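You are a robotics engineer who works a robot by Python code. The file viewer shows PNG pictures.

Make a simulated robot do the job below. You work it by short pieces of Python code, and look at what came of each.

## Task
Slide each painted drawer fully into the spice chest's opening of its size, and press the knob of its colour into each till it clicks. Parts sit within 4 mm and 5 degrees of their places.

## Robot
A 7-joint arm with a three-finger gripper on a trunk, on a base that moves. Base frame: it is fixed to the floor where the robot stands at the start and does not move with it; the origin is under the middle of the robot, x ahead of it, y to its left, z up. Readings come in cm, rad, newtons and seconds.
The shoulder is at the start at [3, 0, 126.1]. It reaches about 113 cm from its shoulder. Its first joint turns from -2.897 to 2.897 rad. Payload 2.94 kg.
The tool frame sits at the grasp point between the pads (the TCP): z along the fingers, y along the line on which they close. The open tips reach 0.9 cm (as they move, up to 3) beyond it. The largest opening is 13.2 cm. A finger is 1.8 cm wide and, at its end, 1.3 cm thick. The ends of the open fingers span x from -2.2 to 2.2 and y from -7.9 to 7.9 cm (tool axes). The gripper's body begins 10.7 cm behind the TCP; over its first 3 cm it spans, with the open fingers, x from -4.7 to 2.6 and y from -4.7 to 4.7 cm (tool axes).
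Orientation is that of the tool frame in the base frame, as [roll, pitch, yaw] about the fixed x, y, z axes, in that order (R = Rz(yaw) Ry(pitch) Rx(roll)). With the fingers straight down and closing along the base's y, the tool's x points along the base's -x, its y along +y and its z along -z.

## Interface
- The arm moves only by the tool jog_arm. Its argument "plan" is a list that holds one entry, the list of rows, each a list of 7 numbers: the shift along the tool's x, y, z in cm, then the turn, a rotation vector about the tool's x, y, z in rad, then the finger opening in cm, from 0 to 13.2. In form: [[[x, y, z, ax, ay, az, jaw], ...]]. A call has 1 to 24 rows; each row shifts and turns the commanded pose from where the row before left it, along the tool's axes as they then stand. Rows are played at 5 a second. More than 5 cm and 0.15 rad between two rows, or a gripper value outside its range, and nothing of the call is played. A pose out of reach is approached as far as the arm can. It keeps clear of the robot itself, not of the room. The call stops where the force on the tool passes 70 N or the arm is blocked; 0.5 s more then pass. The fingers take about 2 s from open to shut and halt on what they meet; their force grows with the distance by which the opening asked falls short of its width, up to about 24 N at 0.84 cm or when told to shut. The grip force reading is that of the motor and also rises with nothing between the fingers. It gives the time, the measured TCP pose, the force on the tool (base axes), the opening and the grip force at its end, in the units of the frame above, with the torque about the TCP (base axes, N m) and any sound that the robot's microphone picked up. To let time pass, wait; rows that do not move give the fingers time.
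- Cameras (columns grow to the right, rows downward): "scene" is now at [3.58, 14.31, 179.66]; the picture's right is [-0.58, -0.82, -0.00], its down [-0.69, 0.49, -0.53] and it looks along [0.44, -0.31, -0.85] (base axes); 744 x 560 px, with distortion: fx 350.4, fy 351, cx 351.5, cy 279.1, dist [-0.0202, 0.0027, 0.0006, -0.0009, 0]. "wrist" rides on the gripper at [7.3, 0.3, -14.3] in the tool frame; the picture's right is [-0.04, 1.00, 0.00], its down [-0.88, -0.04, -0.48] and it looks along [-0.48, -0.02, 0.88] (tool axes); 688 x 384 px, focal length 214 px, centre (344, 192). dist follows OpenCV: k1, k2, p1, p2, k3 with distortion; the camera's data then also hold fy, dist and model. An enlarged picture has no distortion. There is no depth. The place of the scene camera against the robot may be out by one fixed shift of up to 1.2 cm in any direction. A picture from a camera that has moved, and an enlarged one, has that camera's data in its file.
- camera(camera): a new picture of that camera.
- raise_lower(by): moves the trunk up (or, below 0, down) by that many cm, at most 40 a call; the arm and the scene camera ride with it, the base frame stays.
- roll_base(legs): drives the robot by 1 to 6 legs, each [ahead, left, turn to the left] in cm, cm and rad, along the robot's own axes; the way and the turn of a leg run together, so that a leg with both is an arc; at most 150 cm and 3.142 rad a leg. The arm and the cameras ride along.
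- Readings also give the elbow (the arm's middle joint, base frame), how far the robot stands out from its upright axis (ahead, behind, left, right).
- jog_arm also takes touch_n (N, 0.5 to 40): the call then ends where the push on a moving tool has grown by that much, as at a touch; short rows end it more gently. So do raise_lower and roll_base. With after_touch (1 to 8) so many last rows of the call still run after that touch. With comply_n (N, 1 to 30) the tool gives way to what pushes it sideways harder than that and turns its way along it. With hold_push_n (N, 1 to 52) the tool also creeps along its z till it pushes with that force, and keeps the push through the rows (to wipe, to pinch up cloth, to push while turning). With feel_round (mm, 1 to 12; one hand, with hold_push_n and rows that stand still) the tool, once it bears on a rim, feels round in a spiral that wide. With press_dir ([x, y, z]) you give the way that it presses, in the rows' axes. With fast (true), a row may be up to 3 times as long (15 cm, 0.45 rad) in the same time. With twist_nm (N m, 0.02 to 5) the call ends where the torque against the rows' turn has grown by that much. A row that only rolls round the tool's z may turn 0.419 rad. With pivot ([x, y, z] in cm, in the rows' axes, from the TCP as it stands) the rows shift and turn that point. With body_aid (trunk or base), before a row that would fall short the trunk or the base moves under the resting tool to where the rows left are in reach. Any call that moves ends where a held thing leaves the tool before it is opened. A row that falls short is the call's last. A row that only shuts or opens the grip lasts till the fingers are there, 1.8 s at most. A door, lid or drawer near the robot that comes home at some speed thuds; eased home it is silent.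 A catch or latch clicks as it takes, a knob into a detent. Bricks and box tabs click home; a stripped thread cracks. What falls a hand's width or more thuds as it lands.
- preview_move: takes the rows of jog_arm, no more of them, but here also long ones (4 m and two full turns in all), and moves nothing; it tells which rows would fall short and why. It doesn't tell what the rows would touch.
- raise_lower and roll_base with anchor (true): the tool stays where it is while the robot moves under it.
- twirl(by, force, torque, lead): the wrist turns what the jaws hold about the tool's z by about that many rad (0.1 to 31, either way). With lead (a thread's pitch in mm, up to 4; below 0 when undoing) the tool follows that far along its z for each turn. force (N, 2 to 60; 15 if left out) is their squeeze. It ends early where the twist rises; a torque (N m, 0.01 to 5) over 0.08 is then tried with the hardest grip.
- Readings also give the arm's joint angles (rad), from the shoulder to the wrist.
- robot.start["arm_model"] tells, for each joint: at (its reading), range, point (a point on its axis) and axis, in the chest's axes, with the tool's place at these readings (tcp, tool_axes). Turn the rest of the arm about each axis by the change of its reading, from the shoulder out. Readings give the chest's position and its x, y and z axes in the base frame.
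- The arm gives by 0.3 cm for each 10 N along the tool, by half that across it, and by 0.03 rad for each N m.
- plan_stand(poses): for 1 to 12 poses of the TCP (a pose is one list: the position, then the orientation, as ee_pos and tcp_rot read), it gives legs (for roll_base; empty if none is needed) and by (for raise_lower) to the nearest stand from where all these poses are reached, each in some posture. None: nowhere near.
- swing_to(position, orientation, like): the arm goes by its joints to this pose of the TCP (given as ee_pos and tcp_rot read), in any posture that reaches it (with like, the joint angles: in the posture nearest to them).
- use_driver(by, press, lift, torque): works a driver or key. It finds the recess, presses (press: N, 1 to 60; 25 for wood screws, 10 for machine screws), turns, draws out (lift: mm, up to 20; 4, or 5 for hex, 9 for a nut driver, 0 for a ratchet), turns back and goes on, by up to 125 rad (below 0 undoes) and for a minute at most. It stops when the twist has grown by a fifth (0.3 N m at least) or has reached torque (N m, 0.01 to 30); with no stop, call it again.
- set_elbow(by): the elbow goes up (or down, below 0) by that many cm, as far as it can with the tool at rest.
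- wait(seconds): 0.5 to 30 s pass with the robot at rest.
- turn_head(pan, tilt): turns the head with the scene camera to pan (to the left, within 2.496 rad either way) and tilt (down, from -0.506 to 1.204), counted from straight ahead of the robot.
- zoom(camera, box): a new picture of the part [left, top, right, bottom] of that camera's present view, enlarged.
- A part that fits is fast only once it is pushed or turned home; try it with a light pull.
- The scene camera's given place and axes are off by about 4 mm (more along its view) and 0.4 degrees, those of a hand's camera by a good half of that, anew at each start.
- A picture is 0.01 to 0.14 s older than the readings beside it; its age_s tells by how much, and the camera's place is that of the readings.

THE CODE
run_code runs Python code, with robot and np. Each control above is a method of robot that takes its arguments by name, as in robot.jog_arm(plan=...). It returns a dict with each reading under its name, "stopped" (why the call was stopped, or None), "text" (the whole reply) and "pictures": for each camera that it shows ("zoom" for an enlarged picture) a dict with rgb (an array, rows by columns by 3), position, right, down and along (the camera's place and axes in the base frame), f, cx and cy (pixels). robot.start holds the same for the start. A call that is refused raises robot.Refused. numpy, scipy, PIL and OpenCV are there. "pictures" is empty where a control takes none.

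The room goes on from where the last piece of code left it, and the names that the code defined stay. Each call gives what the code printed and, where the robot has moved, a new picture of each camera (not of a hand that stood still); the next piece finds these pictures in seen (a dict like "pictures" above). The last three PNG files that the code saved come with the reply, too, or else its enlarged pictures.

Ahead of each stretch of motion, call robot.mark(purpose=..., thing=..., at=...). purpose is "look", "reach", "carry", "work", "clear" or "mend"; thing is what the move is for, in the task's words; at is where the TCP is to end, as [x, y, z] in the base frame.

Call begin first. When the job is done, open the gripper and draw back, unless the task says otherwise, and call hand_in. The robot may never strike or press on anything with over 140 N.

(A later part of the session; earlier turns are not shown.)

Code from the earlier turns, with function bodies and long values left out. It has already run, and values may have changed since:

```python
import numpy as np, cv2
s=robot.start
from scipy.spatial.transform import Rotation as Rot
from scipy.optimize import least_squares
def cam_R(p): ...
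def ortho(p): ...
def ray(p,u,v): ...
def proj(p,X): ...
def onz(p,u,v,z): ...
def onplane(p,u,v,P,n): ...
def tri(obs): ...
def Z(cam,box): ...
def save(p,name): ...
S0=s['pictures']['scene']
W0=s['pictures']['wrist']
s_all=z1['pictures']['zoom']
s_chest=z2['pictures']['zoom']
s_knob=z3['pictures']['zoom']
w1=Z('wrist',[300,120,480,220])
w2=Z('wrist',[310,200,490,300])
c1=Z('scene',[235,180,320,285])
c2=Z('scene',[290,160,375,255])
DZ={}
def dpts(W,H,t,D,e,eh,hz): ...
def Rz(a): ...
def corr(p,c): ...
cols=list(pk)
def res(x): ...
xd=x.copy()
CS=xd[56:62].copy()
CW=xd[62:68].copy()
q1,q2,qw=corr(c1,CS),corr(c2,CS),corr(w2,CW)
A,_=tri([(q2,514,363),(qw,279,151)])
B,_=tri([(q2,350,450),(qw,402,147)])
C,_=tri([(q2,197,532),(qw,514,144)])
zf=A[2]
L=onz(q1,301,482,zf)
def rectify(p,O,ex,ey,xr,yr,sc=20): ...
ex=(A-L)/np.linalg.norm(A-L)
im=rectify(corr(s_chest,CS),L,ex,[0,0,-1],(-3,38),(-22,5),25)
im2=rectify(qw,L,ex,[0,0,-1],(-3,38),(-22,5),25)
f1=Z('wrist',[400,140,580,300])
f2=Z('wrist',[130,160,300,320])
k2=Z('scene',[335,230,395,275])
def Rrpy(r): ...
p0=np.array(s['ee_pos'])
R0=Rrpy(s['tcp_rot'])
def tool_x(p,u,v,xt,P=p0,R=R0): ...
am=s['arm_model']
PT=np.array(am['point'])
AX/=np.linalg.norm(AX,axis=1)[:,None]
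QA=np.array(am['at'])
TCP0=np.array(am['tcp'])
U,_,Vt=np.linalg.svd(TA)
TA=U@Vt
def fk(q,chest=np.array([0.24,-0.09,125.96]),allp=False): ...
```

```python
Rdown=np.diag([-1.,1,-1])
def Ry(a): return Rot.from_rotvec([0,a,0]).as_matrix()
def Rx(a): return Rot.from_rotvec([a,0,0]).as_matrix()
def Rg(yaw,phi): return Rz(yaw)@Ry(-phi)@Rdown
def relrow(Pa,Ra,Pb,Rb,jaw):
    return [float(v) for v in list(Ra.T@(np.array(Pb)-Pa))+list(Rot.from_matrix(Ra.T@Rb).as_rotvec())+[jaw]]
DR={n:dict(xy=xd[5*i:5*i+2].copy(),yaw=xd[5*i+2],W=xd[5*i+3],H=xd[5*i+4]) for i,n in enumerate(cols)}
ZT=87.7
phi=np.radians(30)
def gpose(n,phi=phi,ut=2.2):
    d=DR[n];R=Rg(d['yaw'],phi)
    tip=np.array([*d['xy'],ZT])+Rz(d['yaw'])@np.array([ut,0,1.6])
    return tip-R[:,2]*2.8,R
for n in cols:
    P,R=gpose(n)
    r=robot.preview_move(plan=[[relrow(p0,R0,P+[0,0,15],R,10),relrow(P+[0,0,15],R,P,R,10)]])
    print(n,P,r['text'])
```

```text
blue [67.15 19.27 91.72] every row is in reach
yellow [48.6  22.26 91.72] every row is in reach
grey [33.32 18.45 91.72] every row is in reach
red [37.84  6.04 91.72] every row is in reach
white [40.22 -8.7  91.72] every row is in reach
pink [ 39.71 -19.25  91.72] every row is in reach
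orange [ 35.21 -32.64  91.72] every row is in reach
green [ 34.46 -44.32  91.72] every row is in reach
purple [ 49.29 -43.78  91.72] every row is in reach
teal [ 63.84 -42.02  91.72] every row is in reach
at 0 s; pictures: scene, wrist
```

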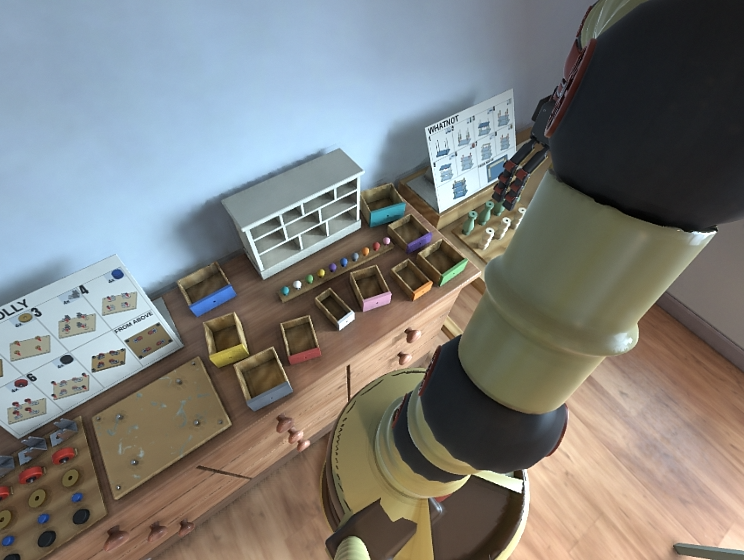

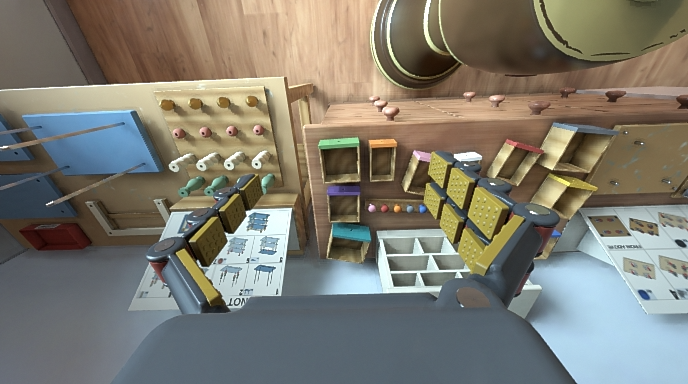

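```python
from scipy.ndimage import map_coordinates, gaussian_filter
import copy, time
PRM=dict(zt=87.7,cx=66.9,cy=2.4,cz=91.65,cyaw=np.radians(-0.4),Wi=33.9,ts=1.2,td=0.8,h0=7.05,h1=5.6,h2=4.2,
  b1=12.75,b2=22.35,m1=8.78,m2=20.36,t1=8.6,t2=15.2,t3=26.0,ft=0.92,D=11.08,eh=0.5,wt=0.4)
for n in cols: PRM.update({n+'_x':DR[n]['xy'][0],n+'_y':DR[n]['xy'][1],n+'_a':DR[n]['yaw'],n+'_W':DR[n]['W'],n+'_H':DR[n]['H']})
for i in range(6): PRM[f'cs{i}']=CS[i];PRM[f'cw{i}']=CW[i]
def openings(P):
    # name: (v_left, v_right, z_bottom, z_top) in chest frame (v negative to the right)
    td=P['td'];z0=0;z1=P['h0']+td;z2=z1+P['h1']+td;Wi=P['Wi']
    o={'teal':(0,P['b1'],z0,P['h0']),'yellow':(P['b1']+td,P['b2'],z0,P['h0']),'grey':(P['b2']+td,Wi,z0,P['h0']),
       'pink':(0,P['m1'],z1,P['h1']),'green':(P['m1']+td,P['m2'],z1,P['h1']),'blue':(P['m2']+td,Wi,z1,P['h1']),
       'red':(0,P['t1'],z2,P['h2']),'white':(P['t1']+td,P['t2'],z2,P['h2']),'purple':(P['t2']+td,P['t3'],z2,P['h2']),'orange':(P['t3']+td,Wi,z2,P['h2'])}
    return {k:(-a,-b,z,z+h) for k,(a,b,z,h) in o.items()}
def chest_pose(P): return np.array([P['cx'],P['cy'],P['cz']]),Rz(P['cyaw'])
def chest_edges(P):
    E=[]
    for k,(a,b,z0,z1) in openings(P).items():
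        E+=[((0,a,z0),(0,a,z1)),((0,b,z0),(0,b,z1))]
        if z0>0.1: E.append(((0,a,z0),(0,b,z0)))
        E.append(((0,a,z1),(0,b,z1)))
    zt=P['h0']+P['h1']+P['h2']+2*P['td']
    E+=[((0,P['ts'],0),(0,P['ts'],zt)),((0,-P['Wi']-P['ts'],0),(0,-P['Wi']-P['ts'],zt))]
    return np.array(E,float)
def chest_boxes(P):
    zt=P['h0']+P['h1']+P['h2']+2*P['td']
    return [((0.02,-P['Wi']-P['ts'],-4),(12,P['ts'],zt+.5)),((-0.6,-P['Wi']-P['ts']-.6,zt+.8),(12.5,P['ts']+.6,zt+2))]
def dr_edges(P,n):
    W=P[n+'_W']/2;H=P[n+'_H'];t=P['ft'];D=P['D'];h=H-P['eh']
    E=[((0,W,H),(0,-W,H)),((0,W,0),(0,-W,0)),((t,W,H),(t,-W,H)),((D,W,h),(D,-W,h))]
    for sg in (1,-1):
        w=sg*W
        E+=[((0,w,0),(0,w,H)),((0,w,H),(t,w,H)),((t,w,0),(t,w,h)),((0,w,0),(t,w,0)),((t,w,h),(D,w,h)),((D,w,0),(D,w,h)),((t,w,0),(D,w,0))]
    return np.array(E,float)
def dr_boxes(P,n):
    W=P[n+'_W']/2;H=P[n+'_H'];t=P['ft'];D=P['D'];h=H-P['eh'];w=P['wt']
    return [((0,-W,0),(t,W,H)),((t,W-w,0),(D,W,h)),((t,-W,0),(D,-W+w,h)),((D-w,-W,0),(D,W,h)),((t,-W,0),(D,W,.3))]
def dr_pose(P,n): return np.array([P[n+'_x'],P[n+'_y'],P['zt']]),Rz(P[n+'_a'])
def tipz(w):
    return 0.8+TIPF(w)
TIPF=lambda w: 5.5*(np.sqrt(1-((w/2-2.28)/5.5)**2)-0.618)
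def hand_boxes(w):
    tz=tipz(w)+.15;y=w/2-.1
    return [((-2.45,y,tz-9),(2.45,y+2.2,tz)),((-1.15,-y-2.2,tz-9),(1.15,-y,tz)),((-2.6,min(y,3)-.5,-12),(2.6,max(y+2.3,5),tz-8)),((-1.3,-max(y+2.3,5),-12),(1.3,-min(y,3)+.5,tz-8)),((-4.9,-4.9,-14),(2.9,4.9,-10.3))]
def occluded(o,X,boxes):
    m=np.zeros(len(X),bool)
    for (O,R,lo,hi) in boxes:
        a=(o-O)@R;b=(X-O)@R;d=b-a;L=np.linalg.norm(d,axis=1)
        d=np.where(np.abs(d)<1e-9,1e-9,d)
        t1=(np.array(lo)+.02-a)/d;t2=(np.array(hi)-.02-a)/d
        tn=np.minimum(t1,t2).max(1);tf=np.maximum(t1,t2).min(1)
        m|=(tn<tf)&(tn<1-0.03/L)&(tf>0)
    return m
def prep(p):
    if 'g' not in p:
        p['g']=np.stack([gaussian_filter(np.array(p['rgb'],float)[...,c],0.8) for c in range(3)])
    return p['g']
def pproj(pos,R,p,X):
    c=(X-pos)@R.T
    return np.c_[p['cx']+p['f']*c[:,0]/c[:,2],p['cy']+p['f']*c[:,1]/c[:,2]],c[:,2]
def find_edges(p,pos,R,Ew,boxes,rng_cm,step_px=7,thr=4):
    g=prep(p);Hh,Ww=g.shape[1:];out=[]
    for ei,(A,B) in enumerate(Ew):
        (ab,dz)=pproj(pos,R,p,np.array([A,B]))
        if dz.min()<2: continue
        L=np.linalg.norm(ab[1]-ab[0]);n=int(min(L/step_px,24))
        if n<2: continue
        mg=min(0.3,0.2/np.linalg.norm(B-A));ts=np.linspace(mg,1-mg,n);X=A+ts[:,None]*(B-A)
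        uv,dz=pproj(pos,R,p,X);tg=(ab[1]-ab[0])/L;nr=np.array([-tg[1],tg[0]])
        r=max(2.0,rng_cm*p['f']/dz.mean())
        ok=(uv[:,0]>r+3)&(uv[:,0]<Ww-r-4)&(uv[:,1]>r+3)&(uv[:,1]<Hh-r-4)
        if ok.sum()<2: continue
        ok&=~occluded(pos,X,boxes)
        if ok.sum()<2: continue
        ts,uv=ts[ok],uv[ok];ss=np.arange(-r-1,r+1.01,.25)
        prof=0
        for k in(-2,-1,0,1,2):
            pts=uv[:,None,:]+ss[None,:,None]*nr+k*tg
            prof=prof+np.stack([map_coordinates(g[c],[pts[...,1]-.5,pts[...,0]-.5],order=1) for c in range(3)])/5
        gr=np.linalg.norm(prof[:,:,4:]-prof[:,:,:-4],axis=0);sc=ss[2:-2]
        j=(gr*np.exp(-.5*(sc/r)**2)).argmax(1)
        for i,jj in enumerate(j):
            if 2<=jj<len(sc)-2 and gr[i,jj]>thr:
                w=gr[i,jj-2:jj+3];co=np.polyfit(sc[jj-2:jj+3]-sc[jj],w,2)
                off=np.clip(-co[1]/(2*co[0]),-.6,.6) if co[0]<0 else 0
                out.append((ei,ts[i],*(uv[i]+(sc[jj]+off)*nr),*nr))
    return np.array(out).reshape(-1,6)
def campose(P,im):
    p=im['p'];k='cs' if im['cam']=='scene' else 'cw'
    c=np.array([P[f'{k}{i}'] for i in range(6)])
    if im.get('id') is not None and f"n{im['id']}_0" in P: c=c+np.array([P[f"n{im['id']}_{i}"] for i in range(6)])
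    if 'R' not in p: p['R']=ortho(p)
    return np.array(p['position'])+p['R'].T@c[3:],Rot.from_rotvec(c[:3]).as_matrix()@p['R']
def free_pose(P,key):
    return np.array([P[key+f'{i}'] for i in range(3)]),Rot.from_rotvec([P[key+f'{i}'] for i in range(3,6)]).as_matrix()
def obj_geo(P,ob):
    # ob: 'chest' | colour (on the table) | (colour,key) free pose
    if ob=='chest': O,R=chest_pose(P);return O,R,chest_edges(P),chest_boxes(P)
    if isinstance(ob,tuple): O,R=free_pose(P,ob[1]);return O,R,dr_edges(P,ob[0]),dr_boxes(P,ob[0])
    O,R=dr_pose(P,ob);return O,R,dr_edges(P,ob),dr_boxes(P,ob)
def measure(P,im,rng):
    pos,R=campose(P,im);boxes=[]
    for ob in list(im['objs'])+list(im.get('occ',[])):
        O,Ro,E,B=obj_geo(P,ob);boxes+=[(O,Ro,lo,hi) for lo,hi in B]
    if im.get('hand'): 
        hp,hR,hw=im['hand'];boxes+=[(hp,hR,lo,hi) for lo,hi in hand_boxes(hw)]
    im['m']={}
    for ob in im['objs']:
        O,Ro,E,B=obj_geo(P,ob);m=find_edges(im['p'],pos,R,E@Ro.T+O,boxes,rng)
        if len(m)>3: im['m'][ob]=m
def eres(P,ims,detail=False):
    geo={};r=[]
    for im in ims:
        pos,R=campose(P,im)
        for ob,m in im['m'].items():
            if ob not in geo:
                O,Ro,E,B=obj_geo(P,ob);geo[ob]=E@Ro.T+O
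            E=geo[ob][m[:,0].astype(int)];X=E[:,0]+m[:,1:2]*(E[:,1]-E[:,0])
            uv,dz=pproj(pos,R,im['p'],X)
            e=((uv-m[:,2:4])*m[:,4:6]).sum(1)
            r.append(e/np.hypot(0.5,0.012*im['p']['f']/dz))
    return np.concatenate(r) if r else np.zeros(0)
def fit(P,ims,free,prior={},rngs=(.3,.15,.1),verbose=True,wedge=.5,old=[]):
    P=dict(P);x=np.array([P[k] for k in free])
    def f(x):
        P.update(zip(free,x));e=eres(P,list(ims)+list(old))
        e=np.sign(e)*np.sqrt(np.log1p(e**2))*wedge
        return np.r_[e,[(P[k]-m)/sg for k,(m,sg) in prior.items()]]
    for rg in rngs:
        P.update(zip(free,x))
        for im in ims: measure(P,im,rg)
        o=least_squares(f,x,x_scale='jac',max_nfev=25);x=o.x
    P.update(zip(free,x));e=eres(P,ims)
    try: sd=np.sqrt(np.diag(np.linalg.inv(o.jac.T@o.jac)))
    except Exception: sd=np.full(len(x),np.nan)
    if verbose: print('n',len(e),'med',round(np.median(np.abs(e)),2),'in',round(np.mean(np.abs(e)<2),2))
    return P,dict(zip(free,sd))
def overlay(P,im,name,sc=1):
    pos,R=campose(P,im);a=np.array(im['p']['rgb'],np.uint8).copy()
    a=cv2.resize(a,None,fx=sc,fy=sc,interpolation=cv2.INTER_CUBIC)
    for ob in im['objs']:
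        O,Ro,E,B=obj_geo(P,ob)
        for e in E@Ro.T+O:
            uv,dz=pproj(pos,R,im['p'],e)
            if dz.min()>2: cv2.line(a,tuple(int(v) for v in (uv[0]*sc-.5)*16),tuple(int(v) for v in (uv[1]*sc-.5)*16),(255,0,255),1,cv2.LINE_AA,4)
        if ob in im.get('m',{}):
            for m in im['m'][ob]: cv2.circle(a,tuple(int(v) for v in (m[2:4]*sc-.5)*16),16,(0,255,0),-1,cv2.LINE_AA,4)
    save(a,name)
ims0=[dict(p=DZ[n],cam='scene',objs=[n],occ=[k for k in cols if k!=n]+['chest']) for n in cols]
ims0+=[dict(p=p,cam='scene',objs=['chest']) for p in (c1,c2)]
wz=[Z('wrist',b) for b in ([305,125,420,189],[310,175,425,239],[310,215,425,279],[365,225,480,289],[480,120,620,200])]
ims0+=[dict(p=p,cam='wrist',objs=cols+['chest'],hand=(p0,R0,13.2)) for p in wz]
prior0={}
for i in range(3): prior0.update({f'cs{i}':(0,.007),f'cs{i+3}':(0,.8),f'cw{i}':(0,.004),f'cw{i+3}':(0,.28)})
t0=time.time()
P1,sd=fit(PRM,ims0,[k for k in PRM if k!='wt'],prior0)
print(time.time()-t0)
print({k:round(v,3) for k,v in P1.items()})
overlay(P1,ims0[5],'o1.png');overlay(P1,ims0[11],'o2.png');overlay(P1,ims0[-3],'o3.png',1.5)
```

```text
Traceback (most recent call last):
  File "code10", line 156, in <module>
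    P1,sd=fit(PRM,ims0,[k for k in PRM if k!='wt'],prior0)
          ~~~^^^^^^^^^^^^^^^^^^^^^^^^^^^^^^^^^^^^^^^^^^^^^
  File "code10", line 132, in fit
    o=least_squares(f,x,x_scale='jac',max_nfev=25);x=o.x
  File "code10", line 126, in f
    P.update(zip(free,x));e=eres(P,list(ims)+list(old))
                            ~~~~^^^^^^^^^^^^^^^^^^^^^^^
  File "code10", line 118, in eres
    E=geo[ob][m[:,0].astype(int)];X=E[:,0]+m[:,1:2]*(E[:,1]-E[:,0])
      ~~~~~~~^^^^^^^^^^^^^^^^^^^^
IndexError: index 32 is out of bounds for axis 0 with size 32
at 0 s; pictures: 038_zoom.png, 039_zoom.png, 040_zoom.png
```

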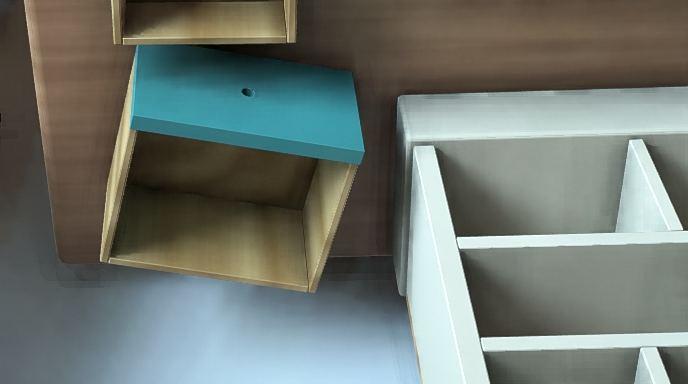

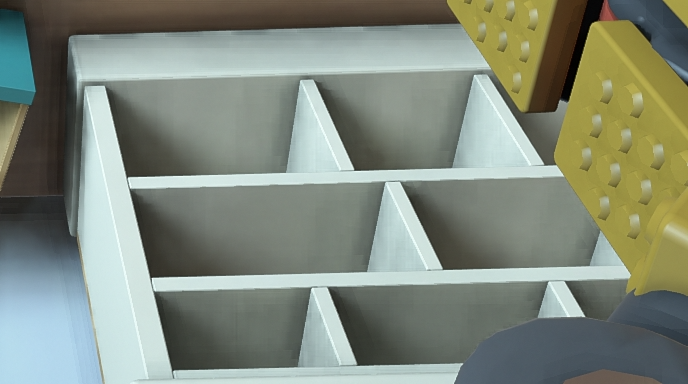

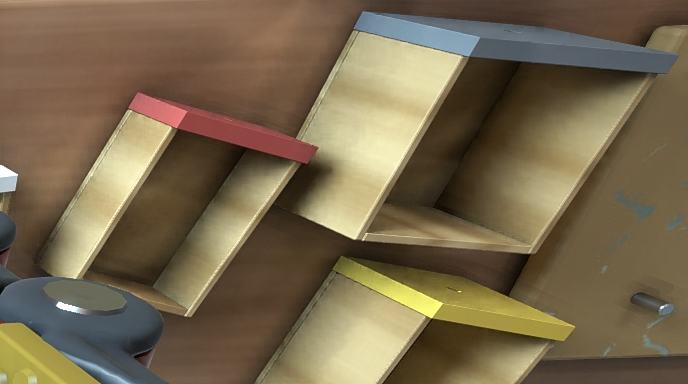

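```python
def chest_edges(P):
    E=[]
    for k,(a,b,z0,z1) in openings(P).items():
        E+=[((0,a,z0),(0,a,z1)),((0,b,z0),(0,b,z1))]
        if k not in('teal','yellow','grey'): E.append(((0,a,z0),(0,b,z0)))
        E.append(((0,a,z1),(0,b,z1)))
    zt=P['h0']+P['h1']+P['h2']+2*P['td']
    E+=[((0,P['ts'],0),(0,P['ts'],zt)),((0,-P['Wi']-P['ts'],0),(0,-P['Wi']-P['ts'],zt))]
    E+=[((0,0,0),(0,P['ts'],0)),((0,-P['Wi'],0),(0,-P['Wi']-P['ts'],0)),((0,-P['b1'],0),(0,-P['b1']-P['td'],0)),((0,-P['b2'],0),(0,-P['b2']-P['td'],0))]
    return np.array(E,float)
def weak(P,free,prior):
    pr={k:(P[k],0.05 if (k.endswith('_a') or k=='cyaw') else 1.0) for k in free};pr.update(prior);return pr
free=[k for k in PRM if k!='wt']
t0=time.time()
P1,sd=fit(PRM,ims0,free,weak(PRM,free,prior0))
print(time.time()-t0)
print({k:round(float(v),3) for k,v in P1.items()})
overlay(P1,ims0[5],'o1.png');overlay(P1,ims0[11],'o2.png');overlay(P1,ims0[-3],'o3.png',1.5)
```

```text
n 4651 med 0.41 in 0.92
15.723569869995117
{'zt': 87.726, 'cx': 67.027, 'cy': 2.254, 'cz': 91.779, 'cyaw': -0.005, 'Wi': 33.925, 'ts': 1.129, 'td': 0.759, 'h0': 6.976, 'h1': 5.61, 'h2': 4.206, 'b1': 12.797, 'b2': 22.357, 'm1': 8.809, 'm2': 20.36, 't1': 8.609, 't2': 15.183, 't3': 25.935, 'ft': 0.926, 'D': 11.012, 'eh': 0.329, 'wt': 0.4, 'blue_x': 66.365, 'blue_y': 19.101, 'blue_a': 0.003, 'blue_W': 12.541, 'blue_H': 5.442, 'yellow_x': 47.829, 'yellow_y': 22.202, 'yellow_a': -0.221, 'yellow_W': 8.434, 'yellow_H': 6.845, 'grey_x': 32.58, 'grey_y': 18.322, 'grey_a': -0.126, 'grey_W': 10.446, 'grey_H': 6.833, 'red_x': 37.126, 'red_y': 6.043, 'red_a': -0.29, 'red_W': 8.257, 'red_H': 4.055, 'white_x': 39.444, 'white_y': -8.891, 'white_a': 0.098, 'white_W': 5.457, 'white_H': 4.101, 'pink_x': 39.019, 'pink_y': -19.151, 'pink_a':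 -0.255, 'pink_W': 8.44, 'pink_H': 5.49, 'orange_x': 34.526, 'orange_y': -32.752, 'orange_a': 0.005, 'orange_W': 6.864, 'orange_H': 4.047, 'green_x': 33.778, 'green_y': -44.422, 'green_a': 0.026, 'green_W': 10.449, 'green_H': 5.448, 'purple_x': 48.593, 'purple_y': -43.814, 'purple_a': -0.032, 'purple_W': 9.677, 'purple_H': 4.06, 'teal_x': 63.204, 'teal_y': -41.919, 'teal_a': -0.242, 'teal_W': 12.489, 'teal_H': 6.847, 'cs0': -0.005, 'cw0': 0.002, 'cs1': 0.002, 'cw1': 0.001, 'cs2': 0.002, 'cw2': 0.0, 'cs3': -0.204, 'cw3': 0.094, 'cs4': 0.406, 'cw4': -0.031, 'cs5': 0.514, 'cw5': -0.096}
at 0 s; pictures: o1.png, o2.png, o3.png
```

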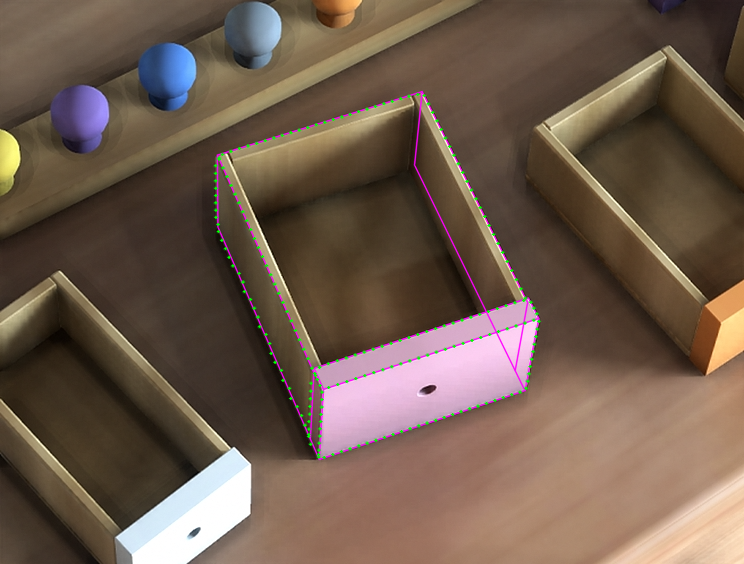

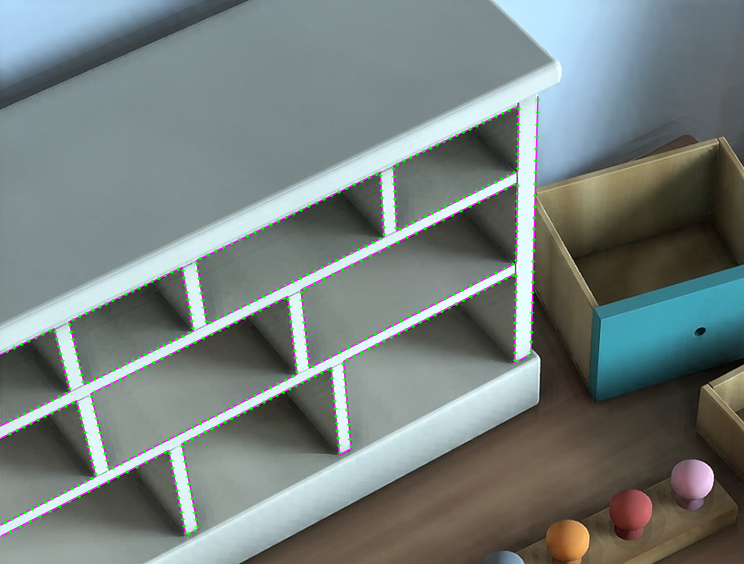

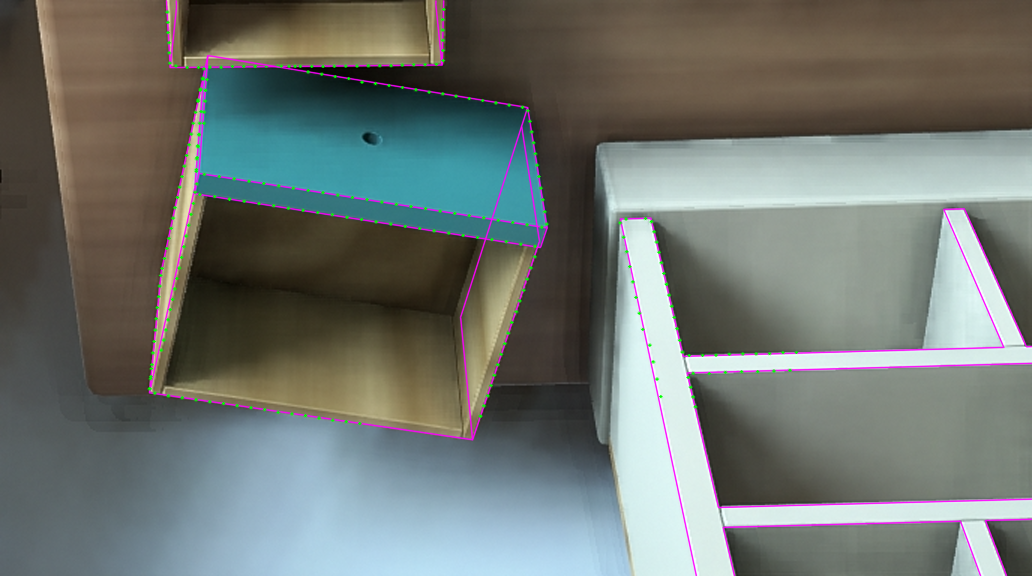

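```python
def hand_boxes(w):
    tz=tipz(w)+.15;y=w/2-.1
    B=[((-2.4,y,tz-8.8),(2.4,y+2.0,tz)),((-1.1,-y-2.1,tz-8.8),(1.1,-y,tz)),((-4.9,-4.9,-14),(2.8,4.9,-10.5))]
    for f in np.linspace(0,1,5):
        yy=(y+1)*(1-f)+3.3*f;zz=(tz-8.1)*(1-f)+(-11.2)*f
        B+=[((-2.4,yy-1.1,zz-.9),(2.4,yy+1.1,zz+.9)),((-1.1,-yy-1.1,zz-.9),(1.1,-yy+1.1,zz+.9))]
    return B
PM=dict(P1)
def camdict(P,p,cam):
    pos,R=campose(P,dict(p=p,cam=cam));q={k:v for k,v in p.items() if k not in('R','g')};q['position']=pos;q['right'],q['down'],q['along']=R;return q
qS=camdict(PM,S0,'scene');qW=camdict(PM,W0,'wrist');qk=camdict(PM,s_knob,'scene');qw1=camdict(PM,w1,'wrist')
kn_px={'teal':(79,377),'white':(144,346),'green':(207.5,314),'yellow':(269.5,285),'purple':(331,254.5),'blue':(391,225),'grey':(449.5,196),'orange':(507,168),'red':(564,141),'pink':(618.5,113)}
for n,b in [('pink',(276.5,338)),('red',(324.5,339)),('orange',(373,340)),('grey',(421.5,341)),('blue',(470,342))]:
    print(n,*tri([(qk,*kn_px[n]),(qw1,*b)]))
KN={n:onz(qk,*uv,90.65) for n,uv in kn_px.items()};print(KN)
print('poster L bottom',onz(qS,184,347,87.7),'stand',onz(qS,162,297,87.7),tri([(qS,184,347),(qW,583,208)]),tri([(qS,115,254),(qW,647,314)]))
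print('poster R',tri([(qS,440,213),(qW,292,208)]),tri([(qS,424,128),(qW,279,309)]))
qa=camdict(PM,s_all,'scene')
print('table back',onz(qa,228,240,87.7),onz(qa,500,103,87.7),'front',onz(qa,683,277,87.7),onz(qa,300,545,87.7))
print('chest top',[onz(camdict(PM,s_chest,'scene'),*uv,111.8) for uv in[(77,229),(156,336),(613,117),(521,32)]])
print('rack',[onz(qk,*uv,88.95) for uv in[(38,386),(68,433),(659,139)]], onz(qk,71,443,87.73))
```

```text
pink [ 55.17 -35.18  90.81] [0.1 0.1]
red [ 55.45 -31.25  90.72] [0.06 0.06]
orange [ 55.78 -27.28  90.68] [0.08 0.08]
grey [ 56.06 -23.3   90.67] [0.09 0.09]
blue [ 56.33 -19.32  90.65] [0.08 0.08]
{'teal': array([57.82,  0.55, 90.65]), 'white': array([57.5 , -3.4 , 90.65]), 'green': array([57.28, -7.41, 90.65]), 'yellow': array([ 56.93, -11.32,  90.65]), 'purple': array([ 56.68, -15.34,  90.65]), 'blue': array([ 56.42, -19.34,  90.65]), 'grey': array([ 56.17, -23.34,  90.65]), 'orange': array([ 55.89, -27.32,  90.65]), 'red': array([ 55.56, -31.31,  90.65]), 'pink': array([ 55.37, -35.3 ,  90.65])}
poster L bottom [59.71 31.82 87.7 ] stand [78.84 31.53 87.7 ] (array([58.47, 31.42, 89.8 ]), array([0.05, 0.05])) (array([ 74.79,  31.86, 114.  ]), array([0.03, 0.03]))
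poster R (array([ 57.22, -61.8 ,  85.6 ]), array([0.02, 0.02])) (array([ 72.9 , -62.25, 111.06]), array([0.22, 0.22]))
table back [79.34  3.67 87.7 ] [ 79.23 -54.08  87.7 ] front [ 30.29 -53.32  87.7 ] [29.34 17.61 87.7 ]
chest top [array([ 78.89,   4.19, 111.8 ]), array([ 66.62,   3.91, 111.8 ]), array([ 66.55, -33.8 , 111.8 ]), array([ 78.85, -33.69, 111.8 ])]
rack [array([59.66,  2.45, 88.95]), array([56.05,  2.54, 88.95]), array([ 53.35, -37.04,  88.95])] [56.11  2.55 87.73]
at 0 s; pictures: none, as the robot has not moved
```

```python
from scipy.spatial.transform import Slerp
ST=dict(r=s)
LOG=[]
def cur():
    r=ST['r'];return np.array(r['ee_pos'],float),Rrpy(r['tcp_rot'])
def show(r):
    print('t',r['time_s'],'pos',r['ee_pos'],'rot',r['tcp_rot'],'F',r['wrist_force'],'T',r['ft_torque'],'w',r['grip_width'],'gf',r['gripper_force'],'q',r['joint angles'],'stop',r['stopped'])
    ex=[l for l in r['text'].split('\n') if l.split(':')[0] not in('time_s','ee_pos','tcp_rot','wrist_force','ft_torque','grip_width','gripper_force','joint angles','elbow','trunk travel left (down, up)','robot x, y, heading','stands out','chest position','chest axes','head pan, tilt')]
    if ex: print('   ',ex)
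def mkpath(wps,blend=4.0,vmax=4.4,wmax=.13,acc=1.5,vend=.8,v0=1.0,nmin=1):
    # wps: list of (P,R,jaw[,blend]); first is the start. Corners are rounded; returns poses, one per row.
    P=[np.array(w[0],float) for w in wps];Rs=Rot.from_matrix([w[1] for w in wps]);J=[w[2] for w in wps];n=len(P)
    L=[max(np.linalg.norm(P[i+1]-P[i]),(Rs[i].inv()*Rs[i+1]).magnitude()*vmax/wmax,1e-3) for i in range(n-1)]
    S=np.r_[0,np.cumsum(L)];sl=Slerp(S,Rs)
    def lin(t):
        t=min(max(t,0),S[-1]);return np.array([np.interp(t,S,[p[k] for p in P]) for k in range(3)]),sl(t)
    def mix(a,b,f): return a[0]*(1-f)+b[0]*f,a[1]*Rot.from_rotvec((a[1].inv()*b[1]).as_rotvec()*f)
    def at(t):
        for i in range(1,n-1):
            b=wps[i][3] if len(wps[i])>3 else blend
            b0=min(b,L[i-1]*(.5 if i>1 else .95));b1=min(b,L[i]*(.5 if i<n-2 else .95))
            if b>0 and S[i]-b0<t<S[i]+b1:
                f=(t-S[i]+b0)/(b0+b1);A,B,C=lin(S[i]-b0),lin(S[i]),lin(S[i]+b1)
                return mix(mix(A,B,f),mix(B,C,f),f)
        return lin(t)
    ts=np.linspace(0,S[-1],300);ps=[at(t) for t in ts]
    d=np.r_[0,np.cumsum([max(np.linalg.norm(b[0]-a[0]),(a[1].inv()*b[1]).magnitude()*vmax/wmax,1e-6) for a,b in zip(ps,ps[1:])])]
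    N=nmin
    while True:
        k=np.arange(N);v=np.minimum(vmax,np.minimum(v0+acc*k,vend+acc*.8*(N-1-k)))
        if v.sum()>=d[-1]: break
        N+=1
    tt=np.interp(np.cumsum(v)/v.sum()*d[-1],d,ts)
    return [(at(t)[0],at(t)[1].as_matrix(),float(np.interp(t,S,J))) for t in tt]
def torows(start,poses):
    rows=[];Pa,Ra=start
    for P,R,j in poses: rows.append(relrow(Pa,Ra,P,R,float(np.clip(j,0,13.2))));Pa,Ra=P,R
    return rows
def jog(rows,**kw):
    r=robot.jog_arm(plan=[rows],**kw);ST['r']=r;ST['jaw']=rows[-1][6];LOG.append((rows,kw,{k:v for k,v in r.items() if k!='pictures'}));show(r);return r
ST['jaw']=13.2
def go(poses,**kw):
    rows=torows(cur(),poses)
    for i in range(0,len(rows),24):
        r=jog(rows[i:i+24],**kw)
        if r['stopped']: break
    P,R=cur();print('   off aim',P-poses[-1][0],np.degrees(Rot.from_matrix(R@poses[-1][1].T).as_rotvec()))
    return r
def boxpts(lo,hi,st=.8):
    g=[np.linspace(a,b,max(2,int((b-a)/st)+1)) for a,b in zip(lo,hi)]
    G=np.stack(np.meshgrid(*g,indexing='ij'),-1).reshape(-1,3)
    return G[((G==np.array(lo))|(G==np.array(hi))).any(1)]
def handpts(w):
    tz=tipz(w);y=w/2
    B=[((-2.2,y,tz-3),(2.2,y+1.4,tz)),((-.9,-y-1.4,tz-3),(.9,-y,tz)),((-2.35,y,tz-6.5),(2.35,y+1.7,tz-2.3)),((-1.05,-y-1.7,tz-6.5),(1.05,-y,tz-2.3)),((-2.35,y,tz-9),(2.35,y+2.1,tz-6.5)),((-1.05,-y-2.1,tz-9),(1.05,-y,tz-6.5)),((-2.4,-4.7,-11),(2.4,4.7,tz-8.5)),((-4.7,-4.7,-13.7),(2.6,4.7,-10.7)),CAMBOX]
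    pts=[boxpts(*b) for b in B]
    a=np.linspace(0,2*np.pi,20,endpoint=False)
    for z in np.arange(-14,-33,-2): pts.append(np.c_[WR*np.cos(a),WR*np.sin(a),np.full(20,z)])
    return np.vstack(pts)
CAMBOX=((3,-5,-18),(9.5,5,-12.8));WR=6.0
ON=list(cols);KON=list(cols)
I3=np.eye(3);O3=np.zeros(3)
def env(skip=()):
    P=PM;E=[('table',O3,I3,(29.3,-54,0),(79.5,120,P['zt'])),('wall',O3,I3,(80,-200,0),(90,200,250)),('posterL',O3,I3,(58,31.3,87),(80,90,115)),('posterR',O3,I3,(56,-120,80),(80,-61.5,112)),('board',O3,I3,(30,27,87),(56,60,91))]
    O,R=chest_pose(P);zt=P['h0']+P['h1']+P['h2']+2*P['td']
    E+=[('chest',O,R,(0,-P['Wi']-1.2,-4),(12,1.2,zt+.8)),('ctop',O,R,(-.7,-P['Wi']-1.9,zt+.6),(12.3,1.9,zt+2)),('plinth',O,R,(-.5,-P['Wi']-1.7,-4),(12.3,1.7,0))]
    E.append(('rack',np.array([56.6,-17.35,P['zt']]),Rz(-.07),(-1.85,-20,0),(1.85,20,1.3)))
    for n in KON: E.append(('k_'+n,KN[n],I3,(-1.1,-1.1,-1.7),(1.1,1.1,1.12)))
    for n in ON:
        O,R=dr_pose(P,n);E.append((n,O,R,(0,-P[n+'_W']/2,0),(P['D'],P[n+'_W']/2,P[n+'_H'])))
    return [e for e in E if e[0] not in skip]
def clear(poses,held=None,skip=(),start=None,lim=2.0):
    E=env(skip);best={}
    if start is not None: poses=[start]+list(poses)
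    dense=[poses[0]]
    for a,b in zip(poses,poses[1:]):
        for f in(.33,.67,1): dense.append((a[0]*(1-f)+b[0]*f,a[1]@Rot.from_rotvec(Rot.from_matrix(a[1].T@b[1]).as_rotvec()*f).as_matrix(),a[2]*(1-f)+b[2]*f))
    for i,(P,R,j) in enumerate(dense):
        sets=[('hand',handpts(min(13.2,max(j,held[1] if held else 0))))]
        if held: sets.append(('held',held[0]))
        for lab,pts in sets:
            X=pts@R.T+P
            for nm,O,Rb,lo,hi in E:
                x=(X-O)@Rb;q=np.maximum(np.array(lo)-x,x-np.array(hi))
                d=(np.linalg.norm(np.maximum(q,0),axis=1)+np.minimum(q.max(1),0)).min()
                if d<lim and d<best.get((lab,nm),(9,))[0]: best[(lab,nm)]=(round(float(d),2),round(i/3,1))
    print('rows',len(poses)-(start is not None),'clearance',best);return best
def gpose(n,phi=np.radians(30),ut=2.3,ht=None):
    O,Rd=dr_pose(PM,n);R=Rg(PM[n+'_a'],phi);H=PM[n+'_H']
    if ht is None: ht=1.6 if H<4.5 else (2.1 if H<6 else 2.8)
    tip=O+Rd@np.array([ut,0,ht])
    return tip-R[:,2]*tipz(PM[n+'_W']),R
Pg,Rgr=gpose('orange');Ppre=Pg-Rgr[:,2]*8
path=mkpath([(p0,R0,13.2),(Ppre-Rgr[:,2]*6,Rgr,8.6),(Ppre,Rgr,8.4)],blend=6)
clear(path,start=(p0,R0,13.2));print(Pg,Ppre,tipz(6.9))
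print(robot.preview_move(plan=[torows(cur(),path)])['text'])
clear([(Pg,Rgr,8.4)],start=(Ppre,Rgr,8.4))
```

```text
rows 12 clearance {}
[ 35.44 -32.75  91.73] [ 31.44 -32.77  98.66] 2.7751138804457796
every row is in reach
rows 1 clearance {('hand', 'green'): (0.48, 1.0), ('hand', 'orange'): (0.77, 1.0), ('hand', 'table'): (0.69, 1.0)}
at 0 s; pictures: scene, wrist
```

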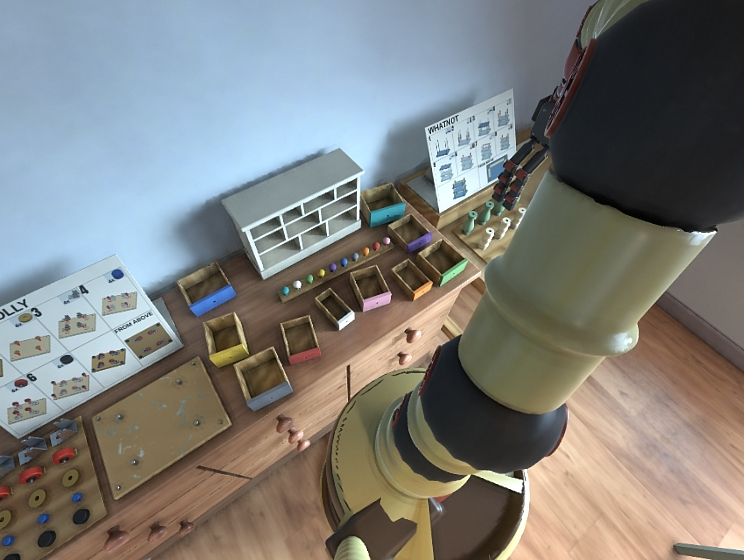

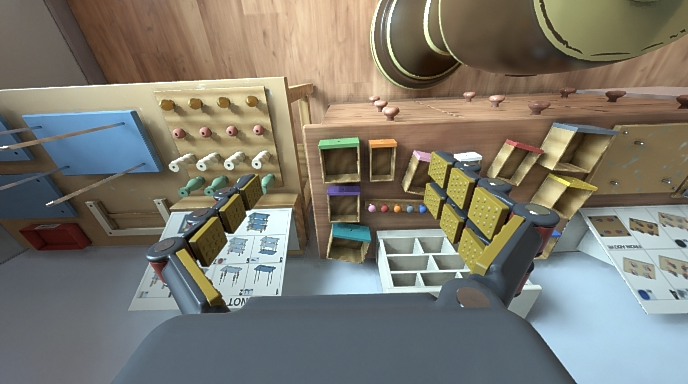

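```python
robot.mark(purpose='reach',thing='orange drawer',at=[float(v) for v in Pg])
r=go(path)
print(r['text'])
P,R=cur();w=r['pictures']['wrist'];print(R.T@(w['position']-P), ortho(w)@R)
```

```text
t 3.6 pos [31.51, -32.65, 98.85] rot [-3.141, 0.524, -3.137] F [-0.8, -1.1, 0.7] T [-0.01, 0.0, 0.03] w 8.44 gf 0.0 q [1.141, -0.192, 1.093, 1.838, 1.258, 0.501, -2.309] stop None
    ["joints allow a turn about the tool's z of: [5.76, -0.873]"]
   off aim [0.07 0.12 0.19] [-0.03 -0.02 -0.05]
time_s: 3.6
ee_pos: [31.51, -32.65, 98.85]
tcp_rot: [-3.141, 0.524, -3.137]
wrist_force: [-0.8, -1.1, 0.7]
ft_torque: [-0.01, 0.0, 0.03]
grip_width: 8.44
gripper_force: 0.0
joint angles: [1.141, -0.192, 1.093, 1.838, 1.258, 0.501, -2.309]
elbow: [9.73, -14.21, 158.93]
joints allow a turn about the tool's z of: [5.76, -0.873]
trunk travel left (down, up): [-32.5, 21.5]
robot x, y, heading: [-0.07, 0.09, -0.001]
stands out: [34.7, 27.0, 27.0, 39.3]
chest position: [0.21, -0.04, 125.96]
chest axes: [[1.0, 0.0, -0.0017], [0.0, 1.0, 0.0012], [0.0017, -0.0012, 1.0]]
head pan, tilt: [-0.614, 1.005]
Traceback (most recent call last):
  File "code14", line 5, in <module>
    P,R=cur();w=r['pictures']['wrist'];print(R.T@(w['position']-P), ortho(w)@R)
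                ~~~~~~~~~~~~~^^^^^^^^^
KeyError: 'wrist'
at 4 s; pictures: scene, wrist
```

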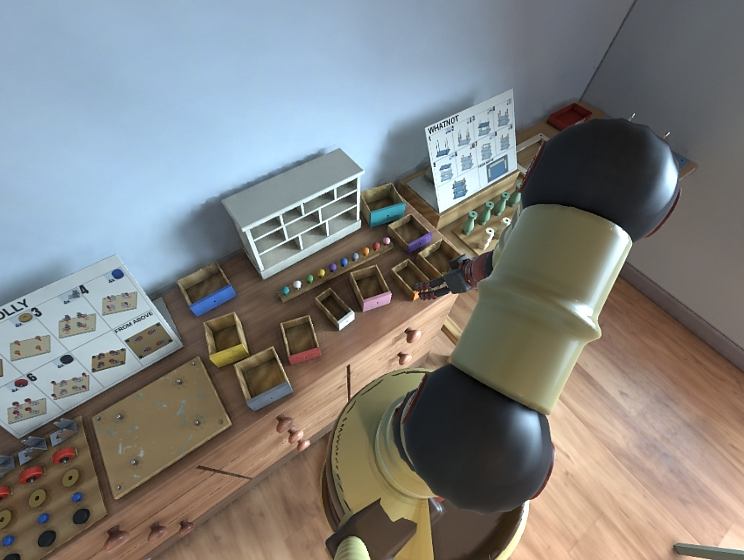

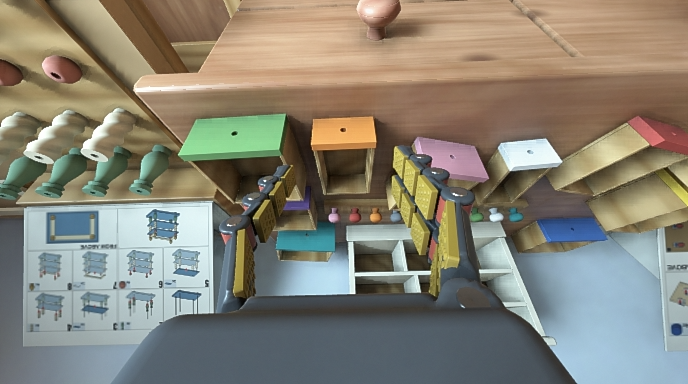

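```python
P,R=cur();w=seen['wrist'];print(R.T@(w['position']-P));print(np.round(ortho(w)@R,4));print(np.round(ortho(W0)@R0,4));print(seen['scene']['position'],S0['position'])
def wshots(boxes,objs,id_,occ=[]):
    P,R=cur();return [dict(p=Z('wrist',b),cam='wrist',objs=objs,occ=occ,hand=(P,R,ST['r']['grip_width']),id=id_) for b in boxes]
ims1=wshots([[170,95,400,223],[400,110,688,270],[270,190,450,290],[420,200,620,312]],cols+['chest'],1)
for im in ims0: im['id']=0 if im['cam']=='wrist' else None
def addnoise(P,prior,id_,sp=.09,sr=.002):
    ks=[]
    for i in range(6): k=f'n{id_}_{i}';P.setdefault(k,0.);prior[k]=(0,sr if i<3 else sp);ks.append(k)
    return ks
prior=dict(prior0);P2=dict(PM)
free=[k for k in PRM if k!='wt']+addnoise(P2,prior,0)+addnoise(P2,prior,1)
f0=[f'n1_{i}' for i in range(6)]
P2,_=fit(P2,ims1,f0,{k:(0,.01 if i<3 else .4) for i,k in enumerate(f0)},rngs=(.5,.3,.15));print([round(P2[k],4) for k in f0])
P2,sd=fit(P2,ims0+ims1,free,weak(P2,free,prior),rngs=(.15,.1))
print({k:round(float(v),3) for k,v in P2.items()})
print({k:round(float(v),3) for k,v in sd.items() if k[:2] in('cw','cs','cx','cy','cz','zt')})
overlay(P2,ims1[0],'o1.png',1.5);overlay(P2,ims1[2],'o2.png',1.5)
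f3=Z('wrist',[380,135,500,260]);save(f3,'f3.png')
```

```text
[  7.27   0.26 -14.4 ]
[[-0.04  1.   -0.  ]
 [-0.88 -0.04 -0.47]
 [-0.47 -0.02  0.88]]
[[-0.04  1.    0.  ]
 [-0.88 -0.04 -0.48]
 [-0.48 -0.02  0.88]]
[  3.55  14.38 179.66] [  3.58  14.31 179.66]
n 1501 med 0.62 in 0.87
[np.float64(0.0002), np.float64(0.0036), np.float64(0.0019), np.float64(-0.0501), np.float64(0.2786), np.float64(-0.188)]
n 6360 med 0.39 in 0.93
{'zt': 87.474, 'cx': 67.281, 'cy': 2.385, 'cz': 91.533, 'cyaw': -0.003, 'Wi': 34.06, 'ts': 1.144, 'td': 0.772, 'h0': 6.989, 'h1': 5.618, 'h2': 4.217, 'b1': 12.856, 'b2': 22.457, 'm1': 8.838, 'm2': 20.449, 't1': 8.638, 't2': 15.242, 't3': 26.044, 'ft': 0.936, 'D': 11.065, 'eh': 0.318, 'wt': 0.4, 'blue_x': 66.571, 'blue_y': 19.311, 'blue_a': 0.005, 'blue_W': 12.585, 'blue_H': 5.443, 'yellow_x': 47.945, 'yellow_y': 22.377, 'yellow_a': -0.219, 'yellow_W': 8.472, 'yellow_H': 6.845, 'grey_x': 32.638, 'grey_y': 18.45, 'grey_a': -0.124, 'grey_W': 10.492, 'grey_H': 6.832, 'red_x': 37.231, 'red_y': 6.134, 'red_a': -0.287, 'red_W': 8.288, 'red_H': 4.042, 'white_x': 39.603, 'white_y': -8.875, 'white_a': 0.1, 'white_W': 5.477, 'white_H': 4.051, 'pink_x': 39.192, 'pink_y': -19.165, 'pink_a': -0.253, 'pink_W': 8.481, 'pink_H': 5.471, 'orange_x': 34.705, 'orange_y': -32.835, 'orange_a': 0.007, 'orange_W': 6.904, 'orange_H': 4.044, 'green_x': 33.982, 'green_y': -44.539, 'green_a': 0.029, 'green_W': 10.525, 'green_H': 5.438, 'purple_x': 48.858, 'purple_y': -43.906, 'purple_a': -0.029, 'purple_W': 9.729, 'purple_H': 4.052, 'teal_x': 63.533, 'teal_y': -41.979, 'teal_a': -0.239, 'teal_W': 12.542, 'teal_H': 6.855, 'cs0': -0.005, 'cw0': 0.002, 'cs1': 0.004, 'cw1': 0.001, 'cs2': 0.004, 'cw2': 0.002, 'cs3': -0.19, 'cw3': -0.061, 'cs4': 0.471, 'cw4': 0.1, 'cs5': 0.382, 'cw5':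 -0.045, 'n0_0': 0.0, 'n0_1': -0.001, 'n0_2': -0.0, 'n0_3': 0.017, 'n0_4': -0.024, 'n0_5': 0.023, 'n1_0': 0.001, 'n1_1': 0.001, 'n1_2': 0.001, 'n1_3': -0.023, 'n1_4': 0.034, 'n1_5': -0.027}
{'zt': 0.232, 'cx': 0.189, 'cy': 0.24, 'cz': 0.224, 'cyaw': 0.003, 'cs0': 0.001, 'cw0': 0.001, 'cs1': 0.002, 'cw1': 0.002, 'cs2': 0.002, 'cw2': 0.002, 'cs3': 0.231, 'cw3': 0.21, 'cs4': 0.204, 'cw4': 0.197, 'cs5': 0.328, 'cw5': 0.192}
at 4 s; pictures: o1.png, o2.png, f3.png
```

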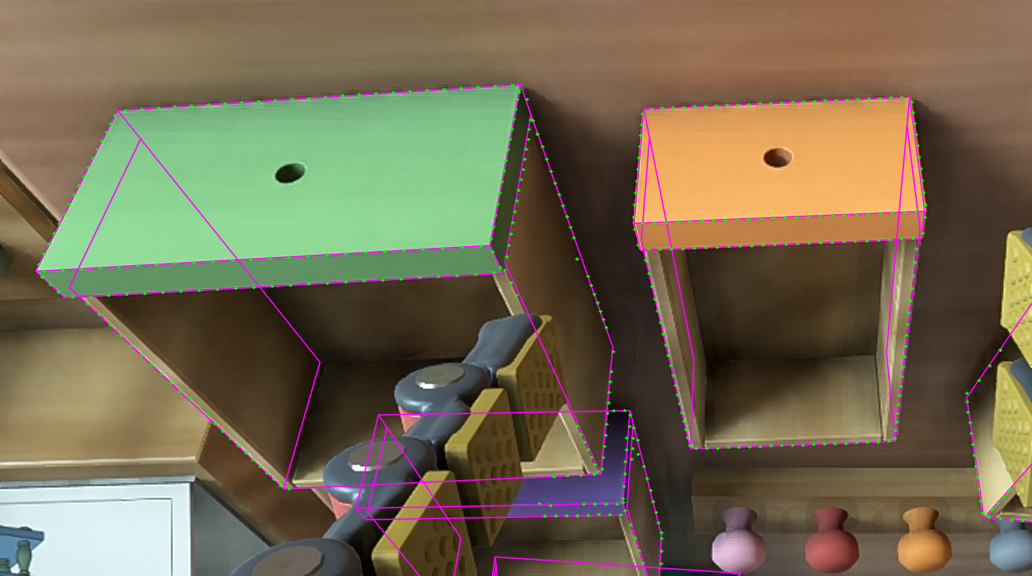

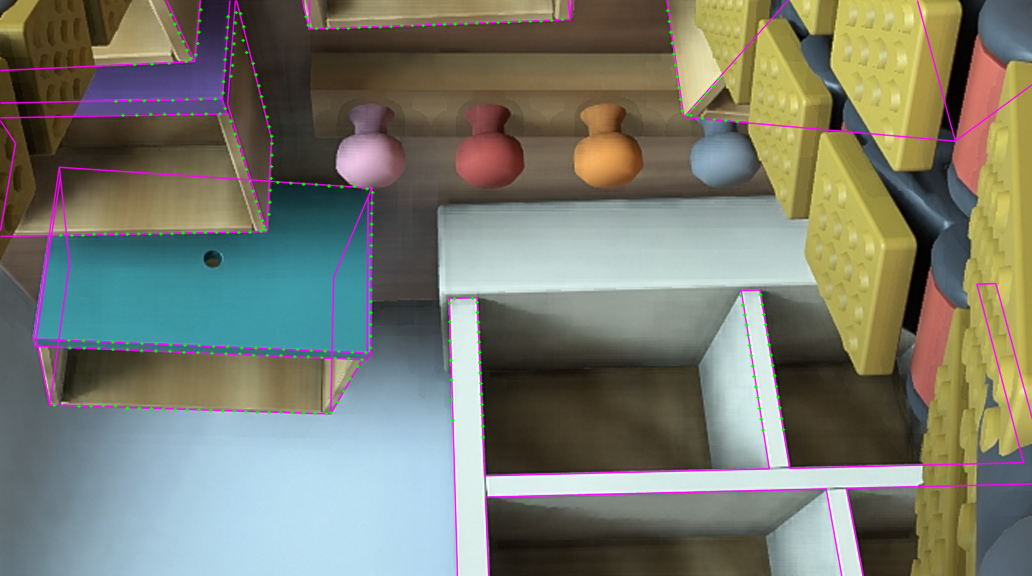

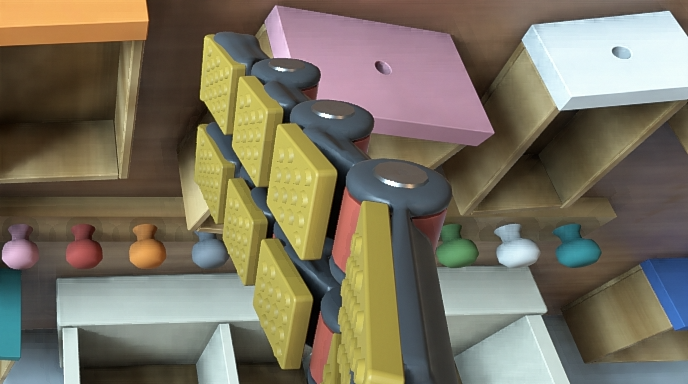

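```python
f4=Z('wrist',[230,150,350,217]);f5=Z('wrist',[370,135,490,202]);save(f4,'f4.png');save(f5,'f5.png')
P,R=cur()
for lab,uv,xt in [('tip x+',(206,35),2.2),('tip x-',(200,96),.4),('far tip',(197,125),-.4),('far tip-',(194,183),-2.2),('base x+',(231,66),2.2)]:
    print(lab,tool_x(f3,*uv,xt,P,R))
print(tipz(8.44))
```

```text
tip x+ [2.2  4.14 2.35]
tip x- [0.4  4.15 2.62]
far tip [-0.4   4.09  2.45]
far tip- [-2.2   4.09  2.34]
base x+ [ 2.2   4.19 -0.11]
2.5474939521969713
at 4 s; pictures: f4.png, f5.png
```

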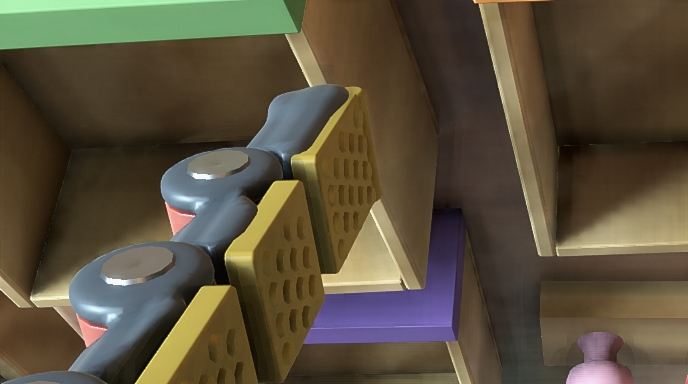

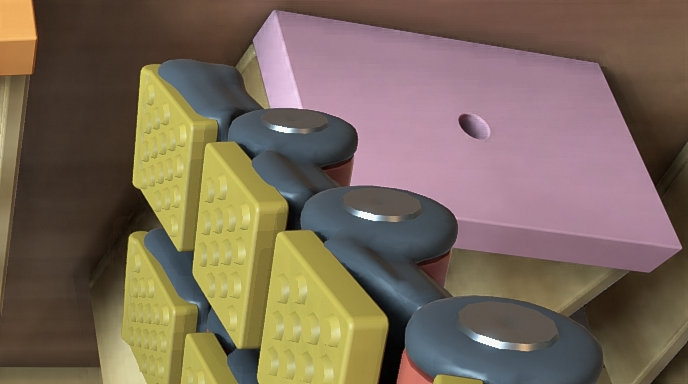

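```python
print(tool_x(f4,361,89,.9,P,R),tool_x(f4,381,197,-.9,P,R),tool_x(f4,333,273,-.9,P,R),tool_x(f5,142,67,2.2,P,R),tool_x(f5,134,186,.4,P,R),tool_x(f5,179,250,.4,P,R))
PM=dict(P2);PRIOR=dict(prior);ALLIMS=ims0+ims1
Pg,Rgr=gpose('orange');P,R=cur()
path=mkpath([(P,R,8.4),(Pg,Rgr,8.2)],vmax=3,vend=.6)
clear(path,start=(P,R,8.4))
path+=[(Pg,Rgr,PM['orange_W']-1.0)]
r=go(path)
```

```text
[ 0.9  -4.29  2.44] [-0.9  -4.28  2.51] [-0.9  -4.49  0.18] [2.2  4.1  2.28] [0.4  4.12 2.35] [0.4  4.25 0.11]
rows 5 clearance {('hand', 'green'): (0.57, 5.0), ('hand', 'orange'): (0.62, 3.0), ('hand', 'table'): (0.66, 5.0)}
t 5.9 pos [35.47, -32.93, 91.53] rot [3.135, 0.523, -3.136] F [-0.3, 0.9, 0.7] T [0.0, -0.01, 0.01] w 6.99 gf 23.5 q [1.051, -0.075, 1.265, 1.618, 1.447, 0.457, -2.428] stop None
    ["joints allow a turn about the tool's z of: [6.109, -0.873]"]
   off aim [-0.15 -0.1   0.05] [0.33 0.04 0.09]
at 6 s; pictures: scene, wrist
```

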